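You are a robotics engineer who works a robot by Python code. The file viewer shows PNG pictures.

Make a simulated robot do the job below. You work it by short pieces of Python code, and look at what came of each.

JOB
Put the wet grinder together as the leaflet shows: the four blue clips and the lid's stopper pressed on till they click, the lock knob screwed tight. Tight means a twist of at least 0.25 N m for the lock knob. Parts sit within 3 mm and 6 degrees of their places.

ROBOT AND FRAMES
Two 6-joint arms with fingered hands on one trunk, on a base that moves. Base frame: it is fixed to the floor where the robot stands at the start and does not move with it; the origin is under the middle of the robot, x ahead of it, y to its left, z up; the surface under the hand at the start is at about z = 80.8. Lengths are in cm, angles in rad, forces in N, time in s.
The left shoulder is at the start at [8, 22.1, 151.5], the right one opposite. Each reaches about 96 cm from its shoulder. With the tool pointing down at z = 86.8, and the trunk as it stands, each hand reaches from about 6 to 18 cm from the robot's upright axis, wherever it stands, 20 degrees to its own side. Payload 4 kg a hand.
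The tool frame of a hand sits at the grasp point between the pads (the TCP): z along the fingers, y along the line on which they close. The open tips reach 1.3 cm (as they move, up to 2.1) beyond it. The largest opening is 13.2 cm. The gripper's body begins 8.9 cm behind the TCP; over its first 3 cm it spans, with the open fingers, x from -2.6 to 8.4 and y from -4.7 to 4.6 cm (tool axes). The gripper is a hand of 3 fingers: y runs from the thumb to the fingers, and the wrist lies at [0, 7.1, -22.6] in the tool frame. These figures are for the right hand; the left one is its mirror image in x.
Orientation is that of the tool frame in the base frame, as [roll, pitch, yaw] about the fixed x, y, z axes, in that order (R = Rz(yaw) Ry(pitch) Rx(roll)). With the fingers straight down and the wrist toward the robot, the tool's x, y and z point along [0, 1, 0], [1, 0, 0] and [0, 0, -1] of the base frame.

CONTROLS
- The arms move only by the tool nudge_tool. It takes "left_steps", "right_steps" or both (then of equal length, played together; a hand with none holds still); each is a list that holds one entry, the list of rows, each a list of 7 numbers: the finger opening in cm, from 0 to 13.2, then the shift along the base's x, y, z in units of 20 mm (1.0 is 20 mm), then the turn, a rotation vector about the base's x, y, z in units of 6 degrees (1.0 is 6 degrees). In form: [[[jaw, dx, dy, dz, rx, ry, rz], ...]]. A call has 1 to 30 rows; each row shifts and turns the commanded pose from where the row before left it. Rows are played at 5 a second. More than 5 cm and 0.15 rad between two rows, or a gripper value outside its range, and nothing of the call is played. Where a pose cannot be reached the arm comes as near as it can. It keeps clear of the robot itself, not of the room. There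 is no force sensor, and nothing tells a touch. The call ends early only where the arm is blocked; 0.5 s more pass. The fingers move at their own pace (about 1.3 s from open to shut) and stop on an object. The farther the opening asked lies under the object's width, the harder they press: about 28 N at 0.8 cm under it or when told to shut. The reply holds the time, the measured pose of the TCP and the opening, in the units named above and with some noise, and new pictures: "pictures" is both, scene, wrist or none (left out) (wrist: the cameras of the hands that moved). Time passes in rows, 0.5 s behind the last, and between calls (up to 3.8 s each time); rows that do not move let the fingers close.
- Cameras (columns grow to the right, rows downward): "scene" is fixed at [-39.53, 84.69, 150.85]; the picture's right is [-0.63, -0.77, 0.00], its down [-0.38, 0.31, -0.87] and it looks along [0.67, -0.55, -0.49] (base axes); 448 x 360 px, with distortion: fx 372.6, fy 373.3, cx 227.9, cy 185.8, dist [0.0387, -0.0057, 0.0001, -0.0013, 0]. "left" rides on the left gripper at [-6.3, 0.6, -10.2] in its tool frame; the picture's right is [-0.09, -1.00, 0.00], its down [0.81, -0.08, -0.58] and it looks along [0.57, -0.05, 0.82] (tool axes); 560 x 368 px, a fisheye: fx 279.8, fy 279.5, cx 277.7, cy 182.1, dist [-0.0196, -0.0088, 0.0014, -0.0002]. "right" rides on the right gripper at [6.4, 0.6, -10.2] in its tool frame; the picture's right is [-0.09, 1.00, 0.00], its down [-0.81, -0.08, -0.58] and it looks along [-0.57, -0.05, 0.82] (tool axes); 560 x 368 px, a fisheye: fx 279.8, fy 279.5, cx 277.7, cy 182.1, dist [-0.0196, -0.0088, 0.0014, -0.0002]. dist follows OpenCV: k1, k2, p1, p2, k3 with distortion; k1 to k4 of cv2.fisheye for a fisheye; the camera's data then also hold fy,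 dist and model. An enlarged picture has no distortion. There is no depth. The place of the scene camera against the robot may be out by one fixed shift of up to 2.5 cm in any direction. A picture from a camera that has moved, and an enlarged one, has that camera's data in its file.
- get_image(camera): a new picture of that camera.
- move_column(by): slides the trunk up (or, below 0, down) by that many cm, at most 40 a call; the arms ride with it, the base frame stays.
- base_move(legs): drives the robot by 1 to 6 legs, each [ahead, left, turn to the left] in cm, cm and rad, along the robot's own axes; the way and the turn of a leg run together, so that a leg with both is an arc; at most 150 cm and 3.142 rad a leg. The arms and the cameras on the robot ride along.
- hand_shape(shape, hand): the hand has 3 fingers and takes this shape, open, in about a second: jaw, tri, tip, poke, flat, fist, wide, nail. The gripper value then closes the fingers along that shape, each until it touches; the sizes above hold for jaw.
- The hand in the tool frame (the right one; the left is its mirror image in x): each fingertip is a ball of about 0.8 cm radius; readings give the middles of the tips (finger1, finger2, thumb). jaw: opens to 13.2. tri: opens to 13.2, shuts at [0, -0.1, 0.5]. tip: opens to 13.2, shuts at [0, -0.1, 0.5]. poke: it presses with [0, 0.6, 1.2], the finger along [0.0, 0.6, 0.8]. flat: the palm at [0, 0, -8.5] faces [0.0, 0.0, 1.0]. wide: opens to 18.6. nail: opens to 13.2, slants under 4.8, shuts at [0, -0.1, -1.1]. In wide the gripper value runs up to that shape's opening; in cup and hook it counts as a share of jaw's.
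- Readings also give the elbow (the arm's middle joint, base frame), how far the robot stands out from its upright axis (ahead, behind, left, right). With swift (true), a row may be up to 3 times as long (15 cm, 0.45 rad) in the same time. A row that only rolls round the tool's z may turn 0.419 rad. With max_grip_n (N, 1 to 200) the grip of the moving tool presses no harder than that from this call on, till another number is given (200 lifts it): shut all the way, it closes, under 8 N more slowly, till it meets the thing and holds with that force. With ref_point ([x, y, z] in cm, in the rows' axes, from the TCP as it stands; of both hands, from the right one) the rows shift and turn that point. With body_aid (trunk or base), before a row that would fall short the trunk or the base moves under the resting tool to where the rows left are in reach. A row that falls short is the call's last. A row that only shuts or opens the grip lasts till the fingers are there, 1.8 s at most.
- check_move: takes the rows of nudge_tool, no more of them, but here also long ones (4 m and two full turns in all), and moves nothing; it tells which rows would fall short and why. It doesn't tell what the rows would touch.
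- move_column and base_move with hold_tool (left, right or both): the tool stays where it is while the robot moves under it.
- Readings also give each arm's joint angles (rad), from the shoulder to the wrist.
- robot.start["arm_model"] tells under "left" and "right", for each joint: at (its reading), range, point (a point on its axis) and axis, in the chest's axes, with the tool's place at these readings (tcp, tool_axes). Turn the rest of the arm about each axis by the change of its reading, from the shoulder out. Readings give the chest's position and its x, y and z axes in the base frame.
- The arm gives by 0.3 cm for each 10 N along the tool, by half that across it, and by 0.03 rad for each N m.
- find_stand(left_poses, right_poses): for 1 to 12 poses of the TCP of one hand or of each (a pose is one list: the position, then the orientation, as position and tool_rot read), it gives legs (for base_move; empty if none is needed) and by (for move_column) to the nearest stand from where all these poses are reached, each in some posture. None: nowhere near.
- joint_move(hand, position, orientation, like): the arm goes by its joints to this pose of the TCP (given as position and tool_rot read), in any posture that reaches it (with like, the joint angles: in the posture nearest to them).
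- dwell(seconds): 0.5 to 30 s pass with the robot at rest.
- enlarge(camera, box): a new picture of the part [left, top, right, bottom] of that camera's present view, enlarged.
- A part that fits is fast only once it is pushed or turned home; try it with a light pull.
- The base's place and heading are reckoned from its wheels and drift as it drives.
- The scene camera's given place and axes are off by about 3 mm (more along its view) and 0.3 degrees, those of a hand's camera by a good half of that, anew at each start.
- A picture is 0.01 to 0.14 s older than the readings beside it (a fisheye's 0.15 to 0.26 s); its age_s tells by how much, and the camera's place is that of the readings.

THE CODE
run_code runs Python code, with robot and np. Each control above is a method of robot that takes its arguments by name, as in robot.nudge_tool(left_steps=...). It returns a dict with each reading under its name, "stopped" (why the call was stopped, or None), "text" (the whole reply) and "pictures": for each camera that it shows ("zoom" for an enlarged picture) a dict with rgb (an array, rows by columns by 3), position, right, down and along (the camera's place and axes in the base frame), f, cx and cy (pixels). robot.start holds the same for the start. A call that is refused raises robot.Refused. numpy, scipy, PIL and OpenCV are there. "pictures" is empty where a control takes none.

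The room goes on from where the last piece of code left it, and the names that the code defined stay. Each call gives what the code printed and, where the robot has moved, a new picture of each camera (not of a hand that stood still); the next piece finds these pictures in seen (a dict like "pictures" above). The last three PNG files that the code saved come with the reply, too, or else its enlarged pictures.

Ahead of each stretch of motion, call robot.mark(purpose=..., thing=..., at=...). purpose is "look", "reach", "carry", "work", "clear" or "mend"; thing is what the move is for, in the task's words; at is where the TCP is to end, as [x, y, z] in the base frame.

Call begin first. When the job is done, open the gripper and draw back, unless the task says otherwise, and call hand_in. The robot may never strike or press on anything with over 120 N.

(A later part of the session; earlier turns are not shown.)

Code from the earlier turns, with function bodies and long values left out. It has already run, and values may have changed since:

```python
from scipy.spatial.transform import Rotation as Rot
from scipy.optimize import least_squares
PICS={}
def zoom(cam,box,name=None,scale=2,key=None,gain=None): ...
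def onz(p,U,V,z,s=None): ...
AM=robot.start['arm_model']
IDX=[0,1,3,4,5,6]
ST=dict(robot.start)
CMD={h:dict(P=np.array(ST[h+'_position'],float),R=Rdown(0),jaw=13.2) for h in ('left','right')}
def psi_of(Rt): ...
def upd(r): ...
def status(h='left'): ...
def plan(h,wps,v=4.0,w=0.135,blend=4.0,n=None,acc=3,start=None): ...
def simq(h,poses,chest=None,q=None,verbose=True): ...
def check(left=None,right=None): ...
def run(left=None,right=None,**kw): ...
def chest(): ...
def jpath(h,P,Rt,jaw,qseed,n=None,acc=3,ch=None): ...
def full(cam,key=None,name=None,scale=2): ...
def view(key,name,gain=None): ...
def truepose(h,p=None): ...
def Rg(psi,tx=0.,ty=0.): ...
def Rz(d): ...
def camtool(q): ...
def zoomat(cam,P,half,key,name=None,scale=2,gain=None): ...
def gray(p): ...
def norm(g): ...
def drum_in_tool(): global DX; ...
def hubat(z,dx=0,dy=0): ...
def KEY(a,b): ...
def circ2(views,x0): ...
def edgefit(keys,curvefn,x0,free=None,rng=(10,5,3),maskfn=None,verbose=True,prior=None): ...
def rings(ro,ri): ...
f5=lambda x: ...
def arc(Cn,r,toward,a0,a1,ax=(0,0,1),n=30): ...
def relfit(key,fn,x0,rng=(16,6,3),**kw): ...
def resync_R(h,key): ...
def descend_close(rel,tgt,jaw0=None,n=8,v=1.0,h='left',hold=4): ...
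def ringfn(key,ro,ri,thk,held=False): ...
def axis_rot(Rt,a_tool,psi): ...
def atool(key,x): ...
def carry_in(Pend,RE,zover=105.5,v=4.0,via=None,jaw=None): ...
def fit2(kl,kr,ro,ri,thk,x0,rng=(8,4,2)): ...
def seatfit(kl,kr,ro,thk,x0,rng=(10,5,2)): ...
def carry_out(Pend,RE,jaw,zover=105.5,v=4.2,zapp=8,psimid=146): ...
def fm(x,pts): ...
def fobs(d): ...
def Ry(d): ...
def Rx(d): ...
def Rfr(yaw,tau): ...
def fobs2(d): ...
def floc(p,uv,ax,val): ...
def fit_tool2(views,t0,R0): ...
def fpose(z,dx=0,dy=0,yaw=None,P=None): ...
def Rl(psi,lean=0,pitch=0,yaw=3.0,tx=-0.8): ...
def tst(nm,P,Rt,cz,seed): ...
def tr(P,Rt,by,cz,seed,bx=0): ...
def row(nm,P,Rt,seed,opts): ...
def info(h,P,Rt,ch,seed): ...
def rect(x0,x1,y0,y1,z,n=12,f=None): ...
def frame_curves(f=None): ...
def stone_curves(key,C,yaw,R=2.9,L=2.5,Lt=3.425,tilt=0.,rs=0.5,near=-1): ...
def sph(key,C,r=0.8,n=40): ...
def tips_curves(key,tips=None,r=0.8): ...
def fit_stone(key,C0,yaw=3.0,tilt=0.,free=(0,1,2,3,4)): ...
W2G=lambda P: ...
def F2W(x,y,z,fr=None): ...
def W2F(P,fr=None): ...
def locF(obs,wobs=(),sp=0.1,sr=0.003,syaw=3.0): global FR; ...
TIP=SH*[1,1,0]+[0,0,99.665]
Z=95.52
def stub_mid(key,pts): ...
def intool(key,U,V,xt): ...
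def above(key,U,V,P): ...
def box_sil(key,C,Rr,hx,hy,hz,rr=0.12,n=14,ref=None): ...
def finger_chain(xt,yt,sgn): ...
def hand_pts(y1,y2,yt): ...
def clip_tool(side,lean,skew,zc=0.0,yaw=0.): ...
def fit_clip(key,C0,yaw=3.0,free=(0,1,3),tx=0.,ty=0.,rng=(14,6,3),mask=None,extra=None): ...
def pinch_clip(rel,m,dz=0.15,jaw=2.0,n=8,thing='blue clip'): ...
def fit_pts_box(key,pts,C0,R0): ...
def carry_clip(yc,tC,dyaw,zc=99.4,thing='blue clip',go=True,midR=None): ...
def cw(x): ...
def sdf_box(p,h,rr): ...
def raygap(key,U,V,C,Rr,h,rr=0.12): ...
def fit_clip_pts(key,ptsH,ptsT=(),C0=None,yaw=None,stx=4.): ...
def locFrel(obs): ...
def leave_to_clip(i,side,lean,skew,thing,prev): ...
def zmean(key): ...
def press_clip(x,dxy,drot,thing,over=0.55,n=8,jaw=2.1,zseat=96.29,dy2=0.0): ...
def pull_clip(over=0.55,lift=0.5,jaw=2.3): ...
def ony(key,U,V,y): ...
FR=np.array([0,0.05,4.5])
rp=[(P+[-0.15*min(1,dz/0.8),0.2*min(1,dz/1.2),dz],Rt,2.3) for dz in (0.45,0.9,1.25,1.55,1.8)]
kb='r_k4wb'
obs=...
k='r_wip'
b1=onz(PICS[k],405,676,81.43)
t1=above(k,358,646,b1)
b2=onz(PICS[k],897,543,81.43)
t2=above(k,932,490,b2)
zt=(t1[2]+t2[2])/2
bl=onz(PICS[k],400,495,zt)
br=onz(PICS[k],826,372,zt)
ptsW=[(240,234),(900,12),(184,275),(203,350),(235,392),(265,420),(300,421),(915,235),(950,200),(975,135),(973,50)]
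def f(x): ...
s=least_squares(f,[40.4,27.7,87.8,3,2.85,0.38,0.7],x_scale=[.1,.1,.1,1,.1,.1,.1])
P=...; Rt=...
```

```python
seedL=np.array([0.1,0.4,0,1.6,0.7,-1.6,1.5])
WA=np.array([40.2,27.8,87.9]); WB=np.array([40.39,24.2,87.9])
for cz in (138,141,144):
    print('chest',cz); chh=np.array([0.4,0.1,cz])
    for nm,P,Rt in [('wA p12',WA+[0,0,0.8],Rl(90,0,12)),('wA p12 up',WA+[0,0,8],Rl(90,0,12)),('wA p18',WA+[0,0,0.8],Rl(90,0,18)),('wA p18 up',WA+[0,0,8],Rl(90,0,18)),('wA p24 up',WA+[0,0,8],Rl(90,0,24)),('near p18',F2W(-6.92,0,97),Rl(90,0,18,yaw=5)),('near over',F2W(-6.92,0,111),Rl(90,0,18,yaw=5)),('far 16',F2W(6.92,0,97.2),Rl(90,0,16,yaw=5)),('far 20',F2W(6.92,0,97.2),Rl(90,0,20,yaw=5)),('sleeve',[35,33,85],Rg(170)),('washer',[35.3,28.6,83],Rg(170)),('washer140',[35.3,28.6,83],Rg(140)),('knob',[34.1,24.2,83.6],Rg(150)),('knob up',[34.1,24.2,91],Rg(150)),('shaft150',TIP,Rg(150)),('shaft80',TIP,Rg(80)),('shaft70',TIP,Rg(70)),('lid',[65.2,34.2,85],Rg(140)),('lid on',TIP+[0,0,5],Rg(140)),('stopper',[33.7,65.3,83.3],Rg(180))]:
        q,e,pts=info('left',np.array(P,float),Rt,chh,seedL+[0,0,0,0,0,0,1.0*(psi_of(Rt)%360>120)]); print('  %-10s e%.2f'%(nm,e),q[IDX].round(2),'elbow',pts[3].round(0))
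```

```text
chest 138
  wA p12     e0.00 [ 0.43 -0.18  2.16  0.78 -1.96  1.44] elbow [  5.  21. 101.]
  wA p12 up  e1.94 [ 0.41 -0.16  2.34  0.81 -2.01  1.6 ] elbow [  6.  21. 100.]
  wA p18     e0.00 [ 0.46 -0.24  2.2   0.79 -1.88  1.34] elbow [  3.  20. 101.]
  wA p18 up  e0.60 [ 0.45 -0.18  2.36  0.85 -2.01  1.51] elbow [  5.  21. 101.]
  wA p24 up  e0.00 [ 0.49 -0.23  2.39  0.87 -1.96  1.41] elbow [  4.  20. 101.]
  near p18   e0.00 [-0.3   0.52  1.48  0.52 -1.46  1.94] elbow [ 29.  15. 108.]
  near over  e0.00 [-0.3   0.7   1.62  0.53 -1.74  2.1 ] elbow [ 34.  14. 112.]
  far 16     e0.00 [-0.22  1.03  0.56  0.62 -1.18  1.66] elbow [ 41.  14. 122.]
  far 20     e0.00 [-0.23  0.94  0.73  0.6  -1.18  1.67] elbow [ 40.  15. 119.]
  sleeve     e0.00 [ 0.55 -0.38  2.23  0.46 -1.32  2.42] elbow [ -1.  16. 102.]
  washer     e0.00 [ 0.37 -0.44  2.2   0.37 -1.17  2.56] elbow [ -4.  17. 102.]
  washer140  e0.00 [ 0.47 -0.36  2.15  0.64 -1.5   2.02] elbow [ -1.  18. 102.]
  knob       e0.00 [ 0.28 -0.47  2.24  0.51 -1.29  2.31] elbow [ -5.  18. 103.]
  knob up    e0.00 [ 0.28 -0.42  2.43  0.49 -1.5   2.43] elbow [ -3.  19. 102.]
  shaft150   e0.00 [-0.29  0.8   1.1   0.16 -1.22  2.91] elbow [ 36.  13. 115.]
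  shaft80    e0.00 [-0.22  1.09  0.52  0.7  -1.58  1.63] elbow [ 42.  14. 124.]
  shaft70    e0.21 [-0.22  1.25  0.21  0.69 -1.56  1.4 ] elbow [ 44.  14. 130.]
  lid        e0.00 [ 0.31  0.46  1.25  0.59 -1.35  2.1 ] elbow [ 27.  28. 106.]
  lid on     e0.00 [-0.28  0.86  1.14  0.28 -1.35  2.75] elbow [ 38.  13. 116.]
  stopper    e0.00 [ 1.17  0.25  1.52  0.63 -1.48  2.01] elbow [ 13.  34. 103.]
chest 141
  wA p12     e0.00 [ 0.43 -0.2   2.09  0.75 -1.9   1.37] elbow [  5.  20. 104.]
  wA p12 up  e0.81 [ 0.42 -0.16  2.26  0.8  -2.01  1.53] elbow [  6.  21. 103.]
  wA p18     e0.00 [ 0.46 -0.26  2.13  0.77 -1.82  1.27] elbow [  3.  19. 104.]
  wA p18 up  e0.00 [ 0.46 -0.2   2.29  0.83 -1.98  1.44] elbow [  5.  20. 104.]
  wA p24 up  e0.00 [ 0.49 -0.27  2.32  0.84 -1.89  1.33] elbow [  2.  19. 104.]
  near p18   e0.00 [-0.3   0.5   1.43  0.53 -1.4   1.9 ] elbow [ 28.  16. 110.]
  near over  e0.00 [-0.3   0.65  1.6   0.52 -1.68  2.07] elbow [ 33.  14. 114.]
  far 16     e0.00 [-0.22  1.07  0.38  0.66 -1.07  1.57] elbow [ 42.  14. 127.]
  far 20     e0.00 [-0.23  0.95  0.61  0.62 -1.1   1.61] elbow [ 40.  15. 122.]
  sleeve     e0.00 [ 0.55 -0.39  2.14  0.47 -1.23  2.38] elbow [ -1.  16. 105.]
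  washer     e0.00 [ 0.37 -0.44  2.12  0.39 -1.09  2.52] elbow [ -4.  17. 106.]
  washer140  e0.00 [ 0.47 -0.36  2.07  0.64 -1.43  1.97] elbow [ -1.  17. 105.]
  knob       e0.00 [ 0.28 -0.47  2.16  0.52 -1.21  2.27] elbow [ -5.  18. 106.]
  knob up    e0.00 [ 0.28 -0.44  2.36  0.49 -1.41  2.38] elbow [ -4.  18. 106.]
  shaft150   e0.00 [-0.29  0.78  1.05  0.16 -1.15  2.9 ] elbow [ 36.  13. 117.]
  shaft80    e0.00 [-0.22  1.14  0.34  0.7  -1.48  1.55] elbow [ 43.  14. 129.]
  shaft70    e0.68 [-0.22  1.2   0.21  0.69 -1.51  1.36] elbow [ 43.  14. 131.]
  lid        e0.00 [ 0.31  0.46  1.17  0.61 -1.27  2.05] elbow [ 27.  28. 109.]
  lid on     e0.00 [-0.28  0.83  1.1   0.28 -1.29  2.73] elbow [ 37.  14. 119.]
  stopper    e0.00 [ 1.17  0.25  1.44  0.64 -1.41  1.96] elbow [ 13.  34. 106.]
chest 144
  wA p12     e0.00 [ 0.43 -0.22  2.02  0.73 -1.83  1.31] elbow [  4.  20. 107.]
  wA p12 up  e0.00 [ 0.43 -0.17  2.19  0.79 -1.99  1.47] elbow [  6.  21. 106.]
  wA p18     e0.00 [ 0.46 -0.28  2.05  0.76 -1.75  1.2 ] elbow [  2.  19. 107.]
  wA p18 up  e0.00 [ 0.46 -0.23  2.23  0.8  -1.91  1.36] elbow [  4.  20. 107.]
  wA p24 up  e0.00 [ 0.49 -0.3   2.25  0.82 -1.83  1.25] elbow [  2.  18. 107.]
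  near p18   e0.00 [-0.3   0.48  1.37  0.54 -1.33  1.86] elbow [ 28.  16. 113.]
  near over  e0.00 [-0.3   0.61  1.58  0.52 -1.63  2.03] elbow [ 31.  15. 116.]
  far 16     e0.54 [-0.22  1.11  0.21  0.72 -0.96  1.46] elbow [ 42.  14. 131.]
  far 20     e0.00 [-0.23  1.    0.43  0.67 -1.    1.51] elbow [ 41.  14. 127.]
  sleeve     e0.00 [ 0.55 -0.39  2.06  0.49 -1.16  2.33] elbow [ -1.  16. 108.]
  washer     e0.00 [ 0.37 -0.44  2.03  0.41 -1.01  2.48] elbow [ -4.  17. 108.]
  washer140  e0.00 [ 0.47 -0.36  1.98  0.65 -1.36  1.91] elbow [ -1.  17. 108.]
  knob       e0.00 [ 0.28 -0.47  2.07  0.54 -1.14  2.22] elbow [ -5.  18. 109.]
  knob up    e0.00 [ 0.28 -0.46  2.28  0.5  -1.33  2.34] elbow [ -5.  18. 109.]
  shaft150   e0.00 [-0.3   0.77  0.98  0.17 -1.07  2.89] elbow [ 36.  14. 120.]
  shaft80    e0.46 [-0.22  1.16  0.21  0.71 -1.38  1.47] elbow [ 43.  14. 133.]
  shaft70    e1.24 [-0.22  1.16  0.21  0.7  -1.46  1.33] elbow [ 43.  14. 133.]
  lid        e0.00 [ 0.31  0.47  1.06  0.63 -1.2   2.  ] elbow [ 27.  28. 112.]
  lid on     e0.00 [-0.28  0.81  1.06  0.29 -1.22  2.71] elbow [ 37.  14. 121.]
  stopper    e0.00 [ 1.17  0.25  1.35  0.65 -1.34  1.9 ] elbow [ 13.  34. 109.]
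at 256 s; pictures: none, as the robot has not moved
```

```python
c=CMD['right']; P=c['P'].copy(); Rt=c['R']
POBS=np.array([71,-17.5,113.5]); ROBS=Rg(168)
o=[(P-[0,0,0.3],Rt,2.3),(P-[0,0,0.55],Rt,2.3),(P+[0,0.05,-0.55],Rt,3.6),(P+[0,0.15,-0.5],Rt,3.6)]
st=dict(P=o[-1][0],R=Rt,jaw=3.6)
wps=[(st['P']+[-0.2,1.0,6.5],Rz(-2)@Rt,None),(st['P']+[-1.5,-1,11.5],Rg(170,0,0)@np.eye(3) if False else Rot.from_matrix([Rt,ROBS]).mean().as_matrix(),5),(POBS,ROBS,13.2)]
rp=plan('right',wps,v=3.6,blend=3,start=st,acc=2); simq('right',o+rp); A=np.array([x[0] for x in rp]); print(A.round(1)); check(right=o+rp)
robot.mark(purpose='clear',thing='fourth blue clip',at=POBS.tolist())
run(right=o+rp)
zoomat('right',F2W(0,0,95.5),12,'r_obs1','z.png',gain=0.65)
```

```text
right rows 12 max ik err 0.00 at 2 
 min [-0.352  0.955  1.137 -0.522 -1.898 -2.966] 
 max [-0.112  1.102  1.472 -0.217 -1.487 -2.936] 
 end [-0.112  1.102  1.472 -0.217 -1.898 -2.964]
[[ 75.5  -7.8  98.8]
 [ 75.4  -7.4 102.2]
 [ 74.9  -7.8 105.4]
 [ 74.1  -9.3 108.2]
 [ 73.2 -11.4 110. ]
 [ 72.3 -13.9 111.4]
 [ 71.4 -16.3 112.8]
 [ 71.  -17.5 113.5]]
every row is in reach
right fingertips at the last pose, as now bent (base frame): [[68.1, -18.2, 112.7], [71.2, -16.4, 113.5], [72.9, -18.0, 113.0]]
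right P [ 71.09 -17.46 113.28] err [ 0.09  0.04 -0.22] psi 168.2 roterr(deg) [0.04 0.2  0.24] w 13.11 q [-0.105  1.098  1.496 -0.209 -1.913 -2.969] t 259.9 stopped None
at 260 s; pictures: scene, right, z.png
```

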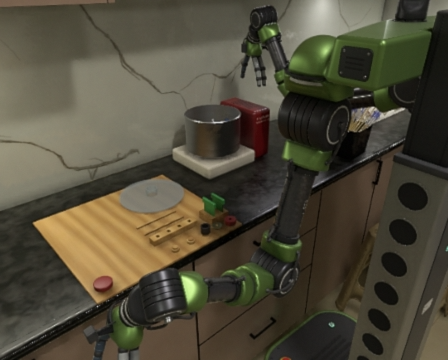

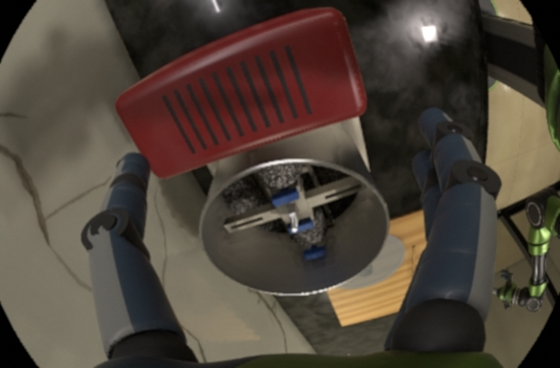

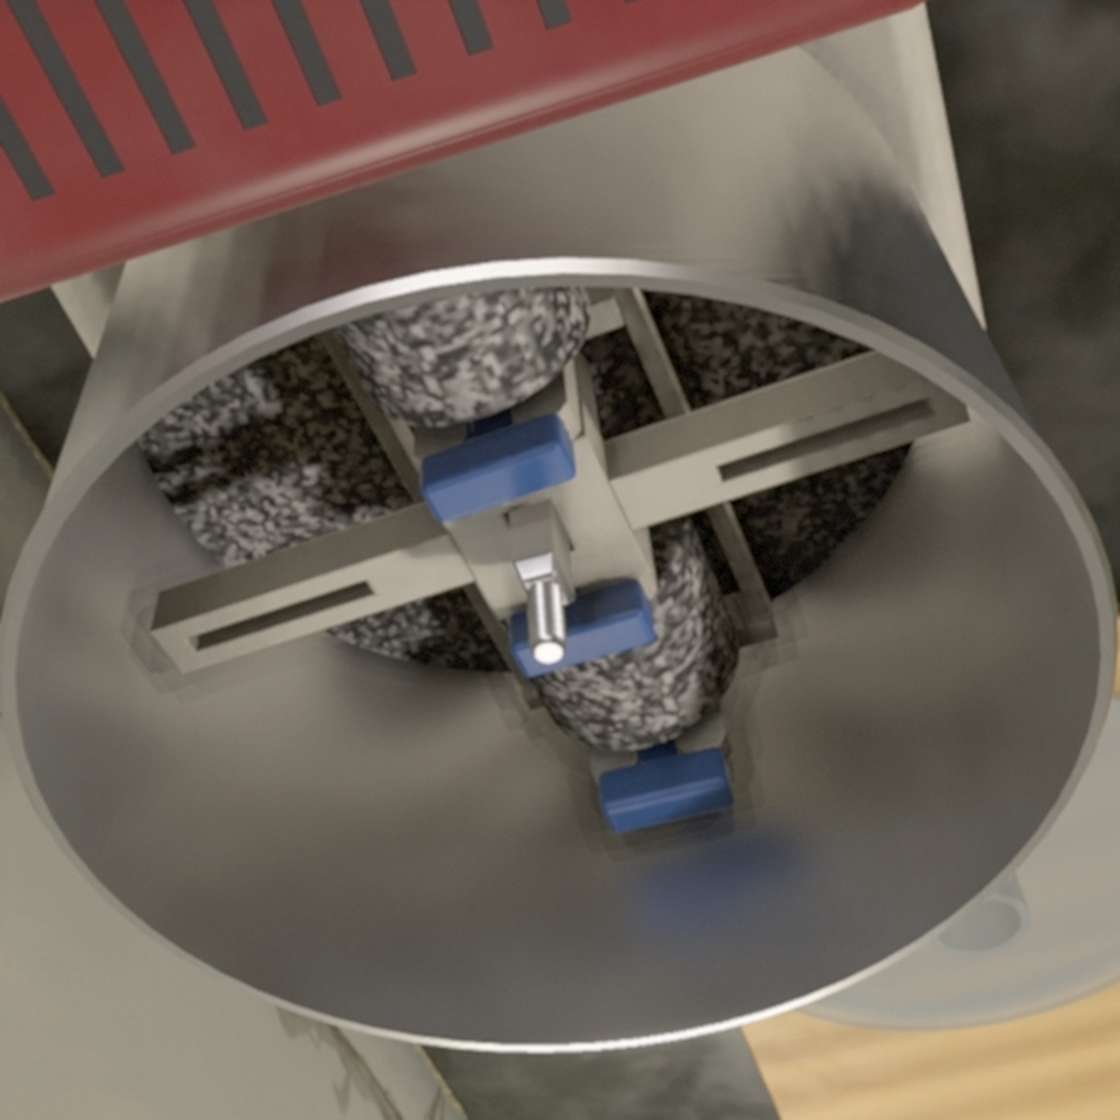

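```python
robot.mark(purpose='reach',thing='first green wiper',at=[40.2,27.8,88.7])
r=upd(robot.move_column(by=18.5,hold_tool='right')); CMD['left']['P']=CMD['left']['P']+[0,0,18.5]
status('right'); status('left'); print(chest())
zoomat('right',F2W(0,0,95.5),12,'r_obs2','z.png',gain=0.65)
zoom('scene',[338,52,412,126],'s.png',scale=2,key='leaf2')
RW=Rl(90,4,18,yaw=3.0); HW=WA+[-0.6,0.2,5.0]
c=CMD['left']
wps=[([27,58,99],Rot.from_matrix([c['R'],RW]).mean(weights=[0.65,0.35]).as_matrix(),None),(HW+[-1,4,3.5],RW,2.0),(HW,None,None)]
lp=plan('left',wps,v=4.4,blend=6); simq('left',lp); A=np.array([x[0] for x in lp]); print(A.round(1)); check(left=lp)
```

```text
right P [ 71.01 -17.61 113.16] err [ 0.01 -0.11 -0.34] psi 168.2 roterr(deg) [0.04 0.2  0.24] w 13.11 q [-0.103  0.744  1.555 -0.195 -1.625 -2.911] t 263.1 stopped None
left P [11.05 74.6  98.74] err [ 0.    -0.163 -0.181] psi -178.7 roterr(deg) [-0.01  0.13  0.19] w 7.93 q [ 1.655  0.183  1.927  0.703 -1.656  1.555] t 263.1 stopped None
[  0.21   0.27 140.88]
left rows 17 max ik err 1.48 at 13 
 min [ 0.515 -0.23   1.94   0.703 -2.007  1.361] 
 max [ 1.628  0.172  2.315  0.903 -1.667  1.557] 
 end [ 0.515 -0.23   2.212  0.878 -1.941  1.361]
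[[12.  73.7 98.9]
 [13.9 71.7 98.9]
 [16.8 68.7 98.9]
 [19.7 65.6 99. ]
 [22.6 62.6 99. ]
 [25.3 59.5 98.9]
 [27.5 56.4 98.8]
 [29.1 53.3 98.5]
 [30.5 50.1 98.2]
 [31.9 46.9 97.9]
 [33.4 43.8 97.6]
 [34.8 40.6 97.3]
 [36.2 37.4 96.9]
 [37.6 34.3 96.6]
 [38.8 31.1 95.5]
 [39.3 29.  93.8]
 [39.6 28.  92.9]]
left hand would fall short: row 11, 12, 13, 14 (row 11: joint 5 at its end (1 is at the shoulder); short by 1.1 cm and 0.052 rad; another posture of the arm reaches the last pose; with body_aid the robot looks for a place from which the rows are in reach)
left fingertips at the last pose, as now bent (base frame): [[40.5, 32.7, 92.5], [38.3, 32.6, 91.7], [39.9, 22.9, 92.7]]
at 263 s; pictures: scene, left, z.png, s.png
```

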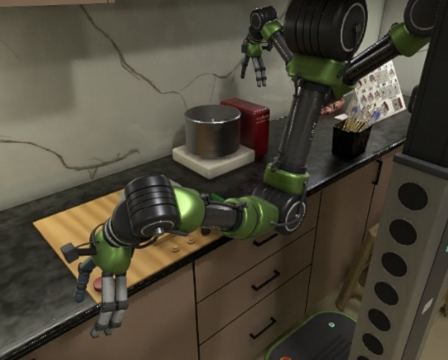

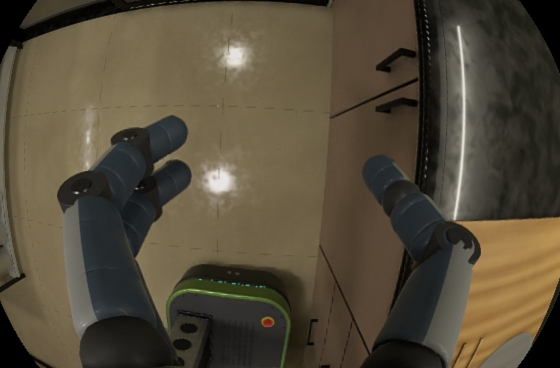

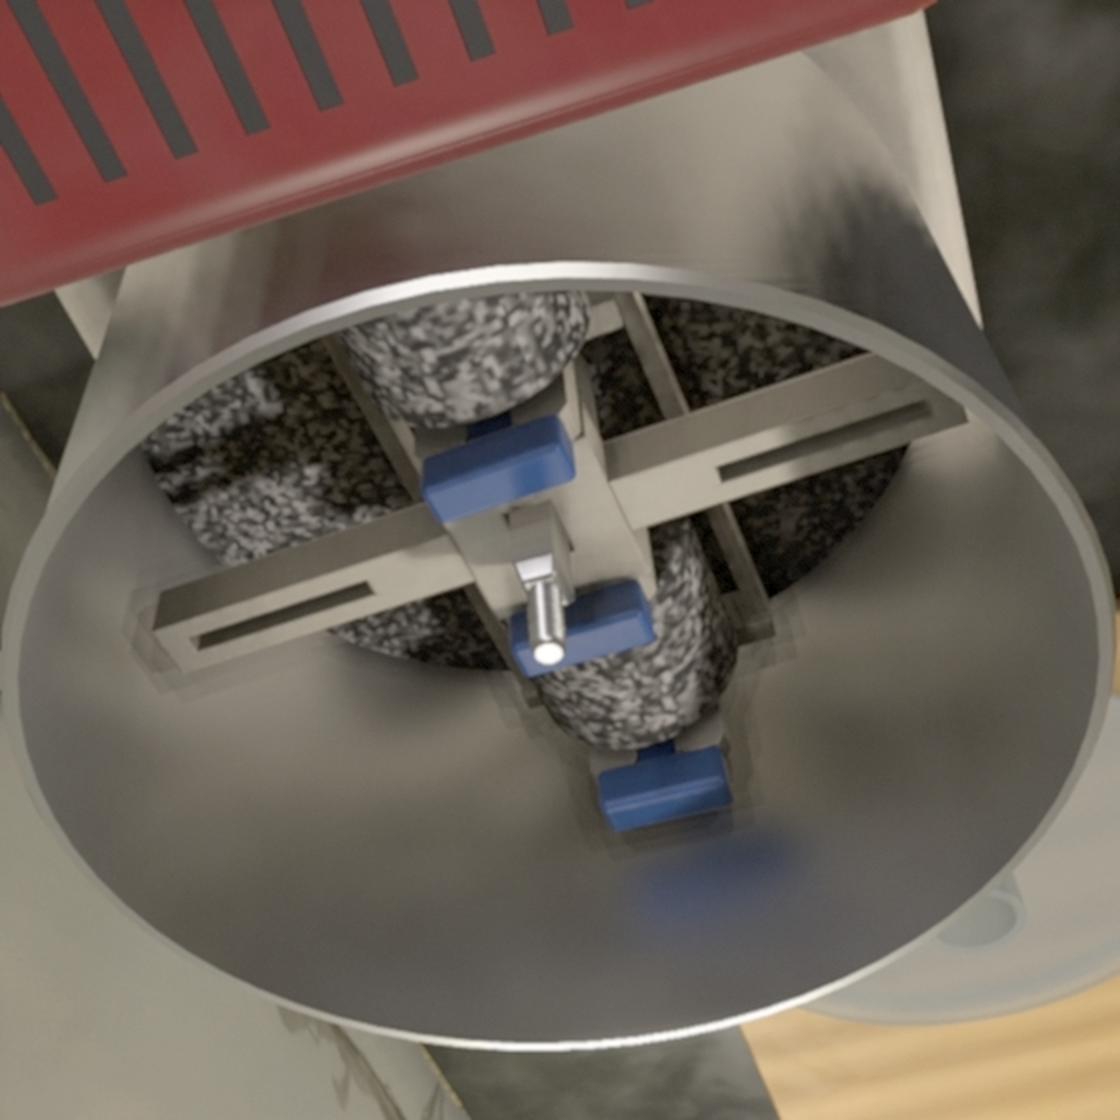

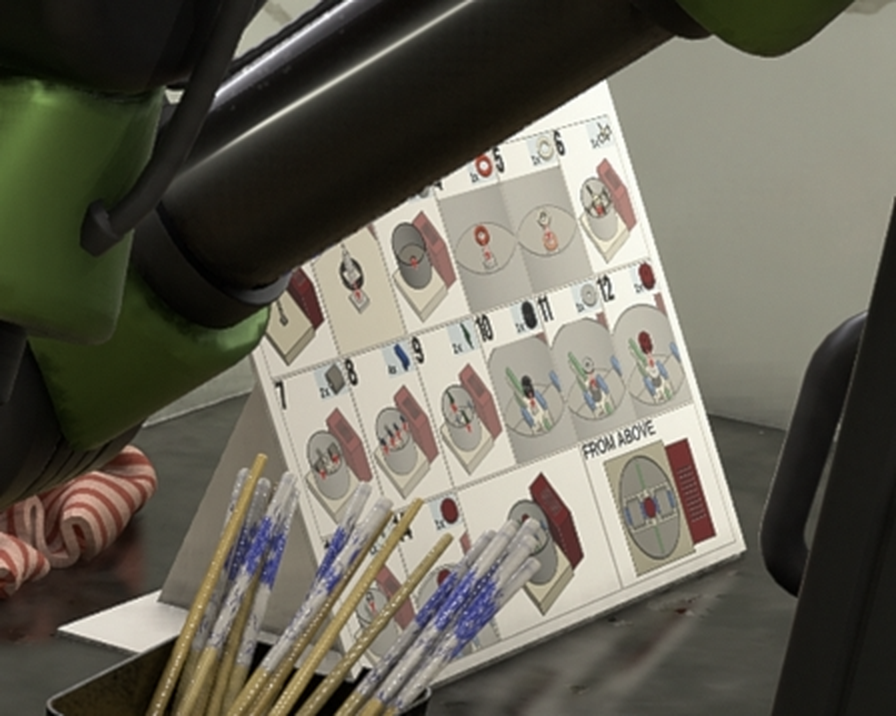

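```python
RW=Rl(90,0,18,yaw=3.0); GW=np.array([WA[0],WA[1]+0.15,88.08])-RW@np.array([0,0,0.45]); HW=GW+[-0.3,0,3.6]
lp,W=jpath('left',HW,RW,1.8,seedL,n=18); A=np.array([x[0] for x in lp]); print(A.round(1)); simq('left',lp); check(left=lp)
low=[min((P+Rt@np.array(t))[2] for t in ([1.2,j/2+0.8,0.5],[-1.2,j/2+0.8,0.5],[0,-j/2-0.9,0.4]))-0.9 for P,Rt,j in lp]; print(np.round(low,1))
```

```text
left goal [ 0.462 -0.246  2.218  0.794 -1.896  1.346] 2.6272805101720254e-14 start err 2.7960228061368853e-13
max step cm 4.30 rad 0.097
[[12.4 74.3 98.7]
 [15.1 73.1 98.2]
 [18.8 71.2 97.6]
 [22.4 69.  97. ]
 [25.6 66.5 96.4]
 [28.6 63.8 95.9]
 [31.2 60.8 95.4]
 [33.6 57.8 94.9]
 [35.6 54.6 94.4]
 [37.3 51.3 94. ]
 [38.6 47.9 93.7]
 [39.6 44.5 93.3]
 [40.3 41.  93. ]
 [40.6 37.6 92.7]
 [40.6 34.3 92.5]
 [40.4 31.1 92.3]
 [40.  29.  92.2]
 [39.8 27.9 92.1]]
left rows 18 max ik err 0.00 at 15 
 min [ 0.462 -0.246  1.92   0.699 -1.896  1.346] 
 max [ 1.619  0.181  2.218  0.794 -1.655  1.553] 
 end [ 0.462 -0.246  2.218  0.794 -1.896  1.346]
every row is in reach
left fingertips at the last pose, as now bent (base frame): [[40.7, 32.7, 92.1], [38.4, 32.5, 91.3], [40.1, 22.8, 91.6]]
[96.9 96.5 95.9 95.3 94.7 94.2 93.7 93.2 92.7 92.3 92.  91.6 91.3 91.  90.8 90.6 90.4 90.4]
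at 263 s; pictures: scene
```

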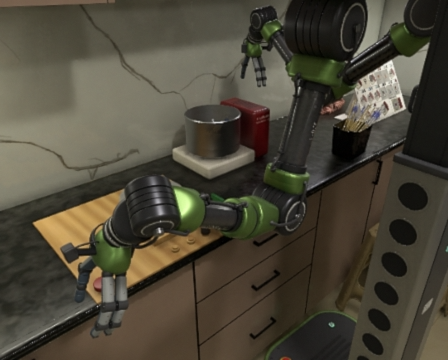

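```python
robot.mark(purpose='reach',thing='first green wiper',at=GW.tolist())
run(left=lp,max_grip_n=10); print(ST['left_fingertips'])
p=full('left','l_wAf','l.png'); p['tool']=camtool(p)
zoomat('left',WA+[0,-1.2,-0.5],5,'l_wA','z.png',gain=0.8)
print(PICS['l_wA']['tool'][0])
```

```text
left P [39.65 27.71 92.23] err [-0.111 -0.226  0.122] psi 93.4 roterr(deg) [ 0.42 -0.03  0.15] w 1.86 q [ 0.457 -0.265  2.246  0.787 -1.892  1.351] t 268.0 stopped None
[[-1.22, 1.69, 0.51], [1.2, 1.64, 0.55], [0.0, -1.78, 0.41]]
[39.634 27.668 92.222]
at 268 s; pictures: scene, left, l.png, z.png
```

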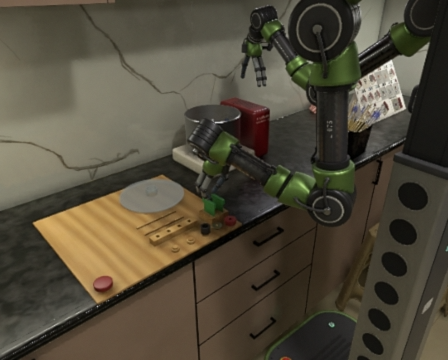

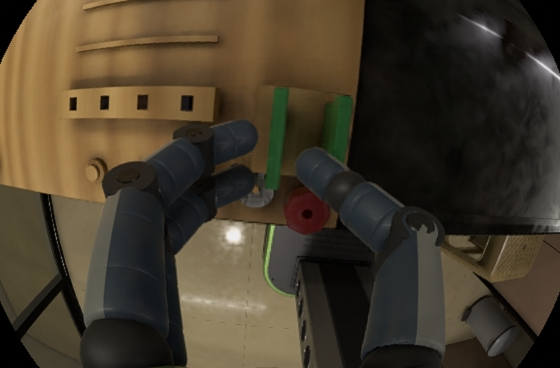

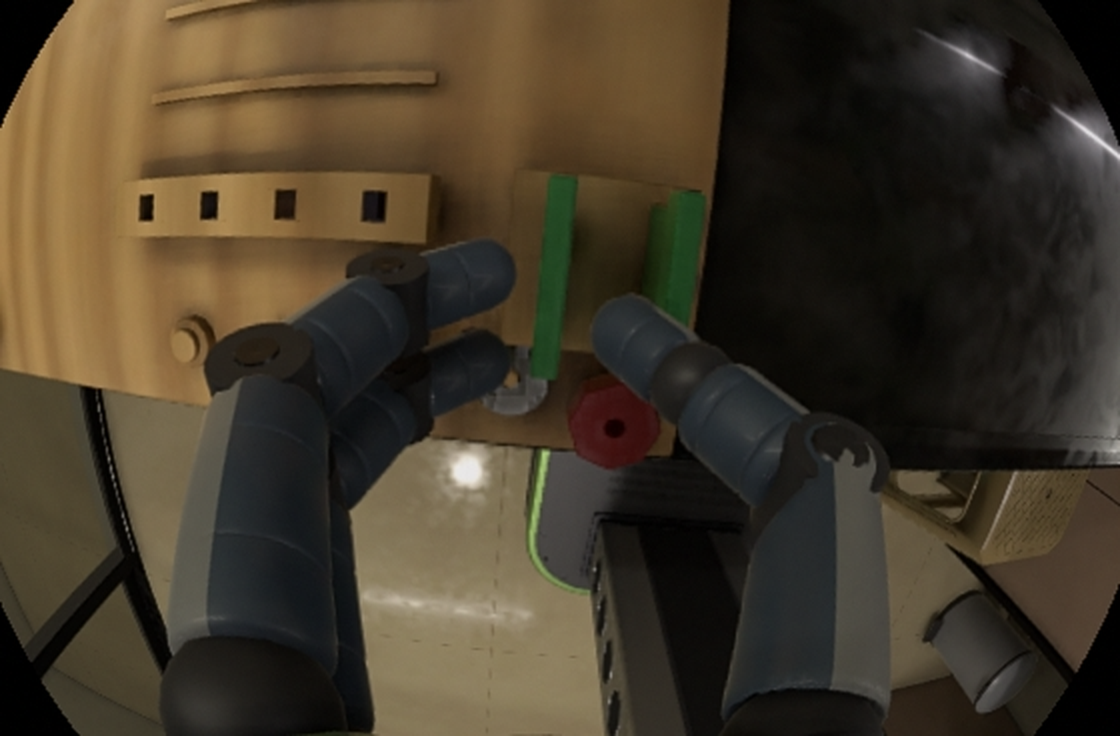

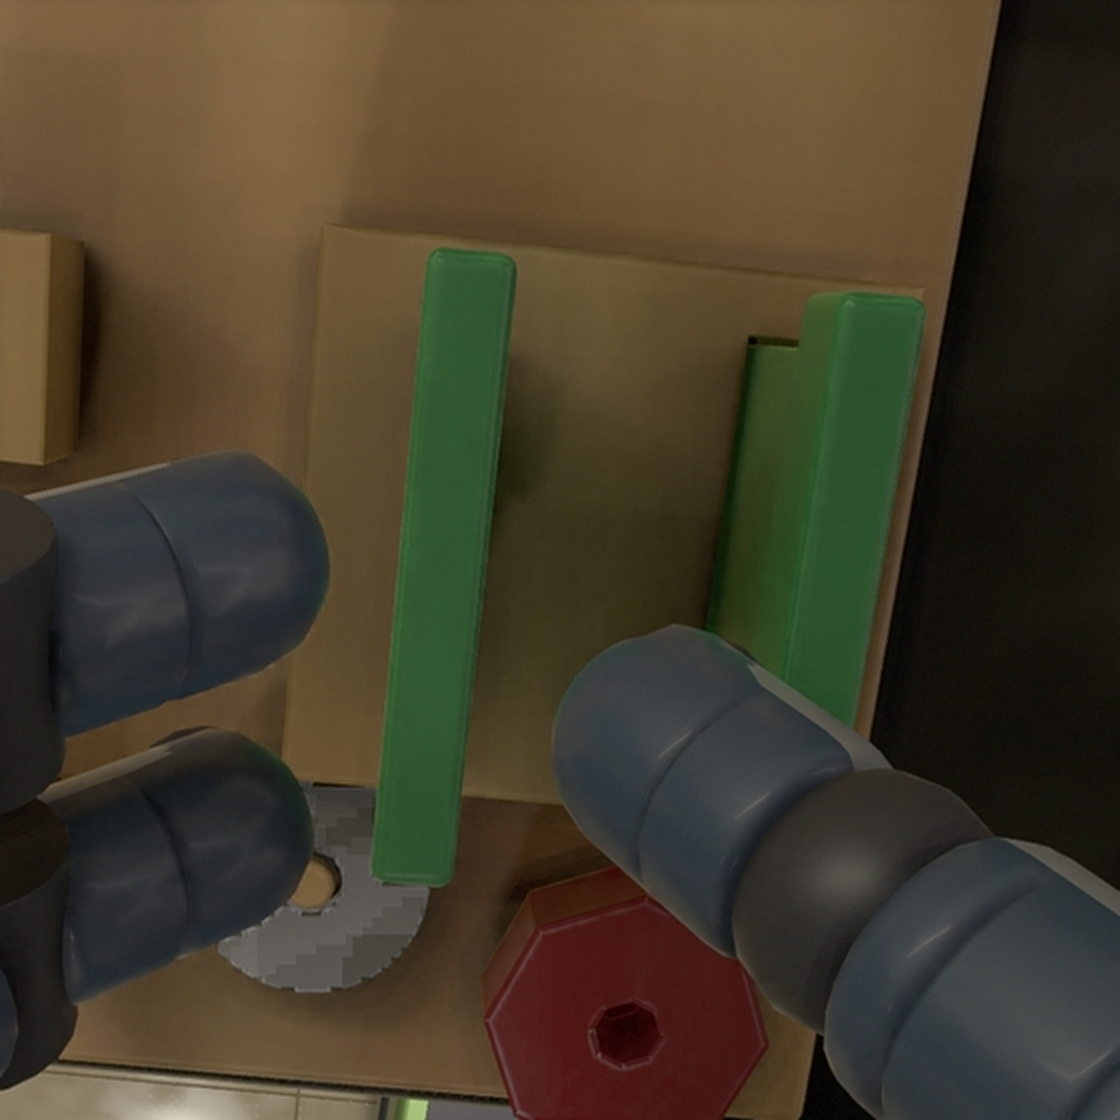

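```python
WH_=np.array([2.836,0.387,0.77])
def fit_wiper(key,pts,C0,sz=0.08,yaw=3.0):
    def f(x): return np.r_[np.array([raygap(key,U,V,x[:3],Rz(x[3]),WH_,0.1) for U,V in pts])/0.015,(x[2]-C0[2])/sz]
    s=least_squares(f,np.r_[C0,yaw],x_scale=[.1,.1,.1,1]); P0,R0=truepose(PICS[key]['cam'],PICS[key]); print(s.x.round(3),(s.fun[:-1]*0.015).round(2),'rel',(s.x[:3]-P0).round(2)); return s.x,s.x[:3]-P0
x,rel=fit_wiper('l_wA',[(425,280),(372,860),(516,285),(455,865),(470,249),(412,886)],WA,sz=0.15)
xB,_=fit_wiper('l_wA',[(885,294),(924,320),(858,690),(804,310),(825,294)],WB,sz=0.15)
zoomat('left',[34.13,24.19,83.3],2.8,'l_knob_a',None)
c=CMD['left']; G=c['P']+rel+[0,0.12,0.22]-c['R']@np.array([0,0,0.45]); d=G-c['P']; print(G)
lp=plan('left',[(c['P']+[d[0],d[1],d[2]*0.4],None,1.7),(G,None,None)],v=1.1,blend=0.5,acc=2)
lp+=[(G+[0,-0.08,0],c['R'],0.0)]*3
run(left=lp,max_grip_n=8); print(ST['left_fingertips'])
zoomat('left',WA+[0,0,0],4.2,'l_wAg','z.png',gain=0.8)
```

```text
[40.414 27.651 88.298  3.094] [-0.    0.   -0.    0.    0.01  0.01] rel [ 0.78 -0.02 -3.92]
[40.62  24.047 87.902  2.859] [ 0.01  0.   -0.    0.   -0.01] rel [ 0.99 -3.62 -4.32]
[40.403 28.027 88.831]
left P [40.38 27.88 88.71] err [-0.023 -0.067 -0.121] psi 93.4 roterr(deg) [ 0.42 -0.03  0.15] w 0.53 q [ 0.449 -0.269  2.147  0.764 -1.813  1.283] t 270.6 stopped None
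[[-1.2, 1.01, 0.52], [1.15, 1.01, 0.54], [-0.02, -1.13, 0.35]]
at 271 s; pictures: scene, left, z.png
```

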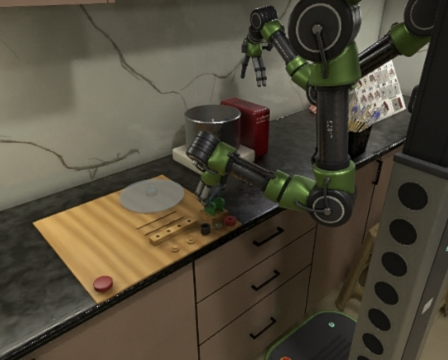

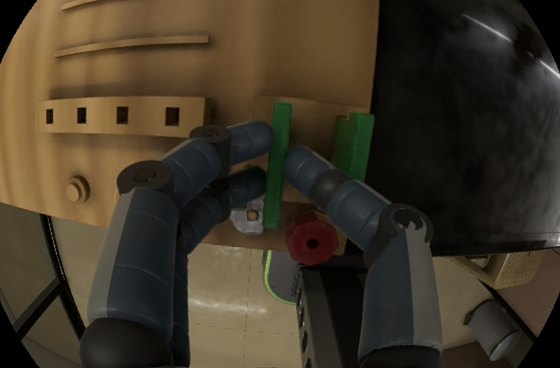

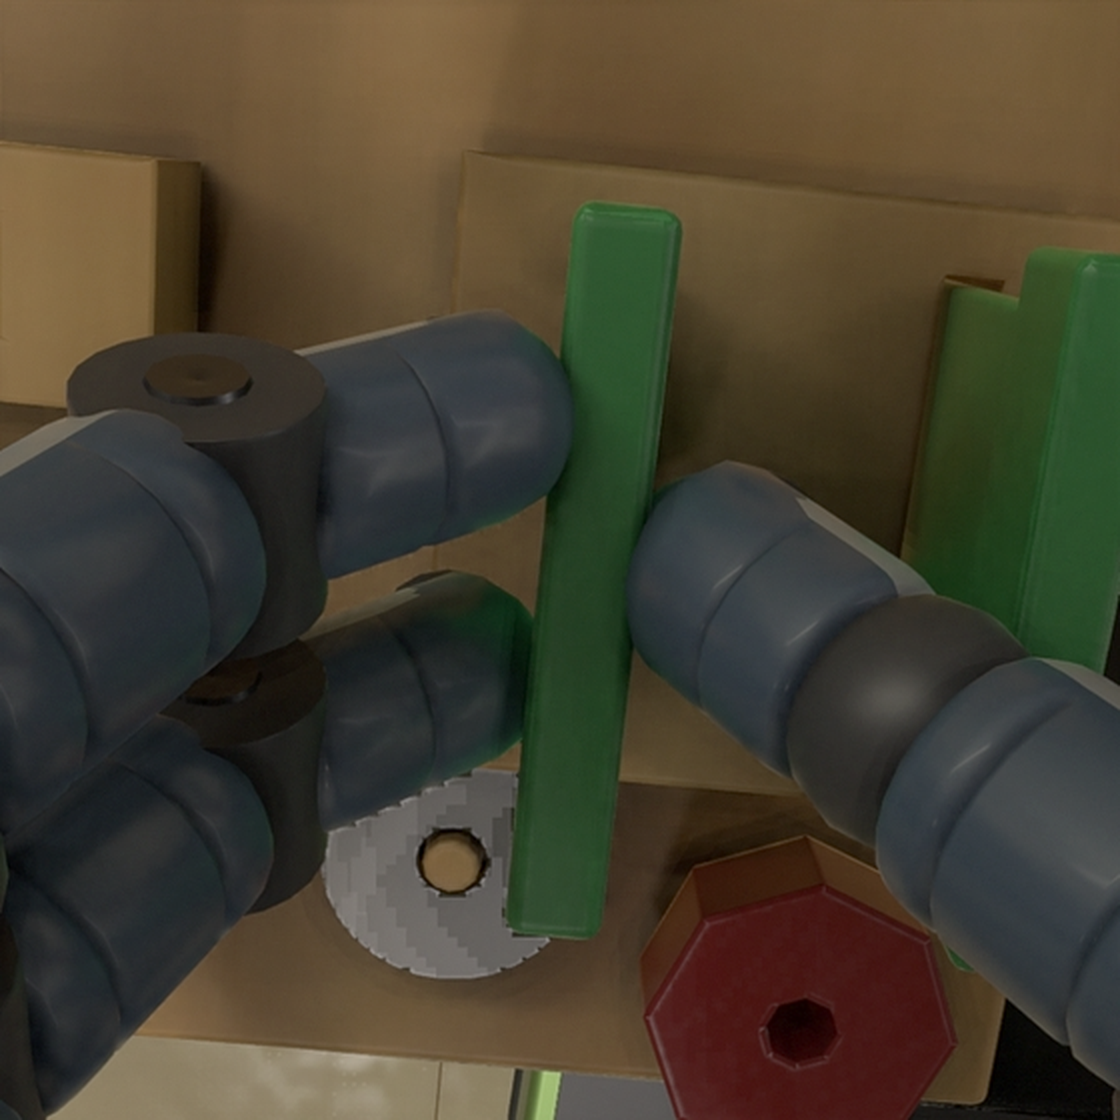

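```python
k='r_obs2'
obs=[(k,(4.44,-0.27,Z),368,581),(k,(4.44,0.27,Z),377,593),(k,(9.4,-0.27,Z),188,637),(k,(9.4,0.27,Z),199,650),(k,(-4.44,-0.27,Z),717,467),(k,(-4.44,0.27,Z),724,482),(k,(-9.4,-0.27,Z),927,400),(k,(-9.4,0.27,Z),935,416),(k,(2.03,-0.8,Z),450,535),(k,(2.03,0.8,Z),474,581),(k,(-2.03,-0.8,Z),609,481),(k,(-2.03,0.8,Z),632,530),(k,(10.1,-0.8,Z),152,630),(k,(10.1,0.8,Z),184,672)]
locF(obs,[(k,TIP,547,652)])
xw,rel=fit_wiper('l_wAg',[(574,230),(507,910),(682,240),(603,915),(630,203),(555,938)],np.array([40.3,27.7,87.95]),sz=0.15)
c=CMD['left']; P0,R0=truepose('left',PICS['l_wAg']); tW=R0.T@rel; print(tW)
RP=Rz(FR[2]-xw[3])@c['R']; Pov=F2W(6.92,0,95.52+1.3+6.42)-RP@tW; print(Pov)
wps=[(c['P']+[0,0,4.5],None,None),([50,24,102],None,None),([62,12,111.5],RP,None),(Pov+[-2.5,0.8,5],None,None),(Pov,None,None)]
lp=plan('left',wps,v=4.0,blend=2.5); simq('left',lp+[(Pov-[0,0,7],RP,0)]); A=np.array([x[0] for x in lp]); print(A.round(1)); check(left=lp+[(Pov-[0,0,k],RP,0) for k in (3.5,7)])
```

```text
stop [-0.    0.08 -0.01] [-0.06  0.08  0.02] frame [-0.023  0.119  5.929] res [-0.02 -0.05 -0.01  0.02  0.   -0.02 -0.02  0.02 -0.02 -0.01 -0.02  0.03  0.03 -0.04 -0.03  0.01 -0.01 -0.02  0.03 -0.02  0.02  0.03  0.01  0.01  0.03  0.01
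  0.   -0.    0.02  0.04]
[40.33  27.631 88.339  2.617] [-0.   -0.   -0.   -0.    0.01  0.01] rel [ 0.03 -0.1  -0.59]
[ 0.162 -0.112  0.565]
[ 81.306   0.93  103.829]
left rows 19 max ik err 0.00 at 0 
 min [-0.223 -0.247  0.554  0.557 -1.968  1.299] 
 max [ 0.465  0.979  2.235  0.813 -1.095  2.023] 
 end [-0.223  0.979  0.554  0.627 -1.095  1.624]
[[ 40.4  27.9  90.1]
 [ 40.6  27.9  92.7]
 [ 42.8  27.   95.5]
 [ 45.6  25.8  98. ]
 [ 48.4  24.7 100.5]
 [ 51.   22.9 102.8]
 [ 53.5  20.5 104.7]
 [ 55.9  18.1 106.7]
 [ 58.3  15.7 108.6]
 [ 60.7  13.3 110.5]
 [ 63.6  11.  111.2]
 [ 66.9   9.  110.7]
 [ 70.3   6.9 110.2]
 [ 73.6   4.9 109.7]
 [ 76.9   2.9 109.1]
 [ 79.5   1.5 107.3]
 [ 80.7   1.1 105. ]
 [ 81.3   0.9 103.8]]
every row is in reach
left fingertips at the last pose, as now bent (base frame): [[82.4, 1.9, 96.7], [80.1, 1.7, 96.0], [81.5, -0.3, 96.4]]
at 271 s; pictures: scene
```

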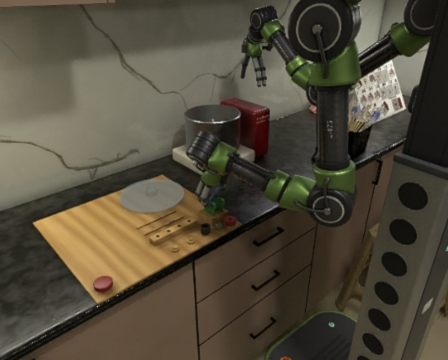

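```python
robot.mark(purpose='carry',thing='first green wiper',at=(Pov-[0,0,6.8]).tolist())
run(left=lp); print(ST['left_fingertips'])
p=full('left','l_hAf','l.png'); p['tool']=camtool(p)
zoomat('left',F2W(6.0,0,98),6,'l_hA','z.png',gain=0.7)
zoomat('right',F2W(6.92,0,98.5),5,'r_hA','y.png',gain=0.65)
```

```text
left P [ 81.3    0.66 103.82] err [-0.006 -0.27  -0.009] psi 96.8 roterr(deg) [0.09 0.02 0.28] w 0.53 q [-0.234  0.948  0.838  0.56  -1.292  1.784] t 275.5 stopped None
[[-1.2, 1.01, 0.52], [1.15, 1.01, 0.54], [-0.02, -1.13, 0.35]]
at 275 s; pictures: scene, left, l.png, z.png, y.png
```

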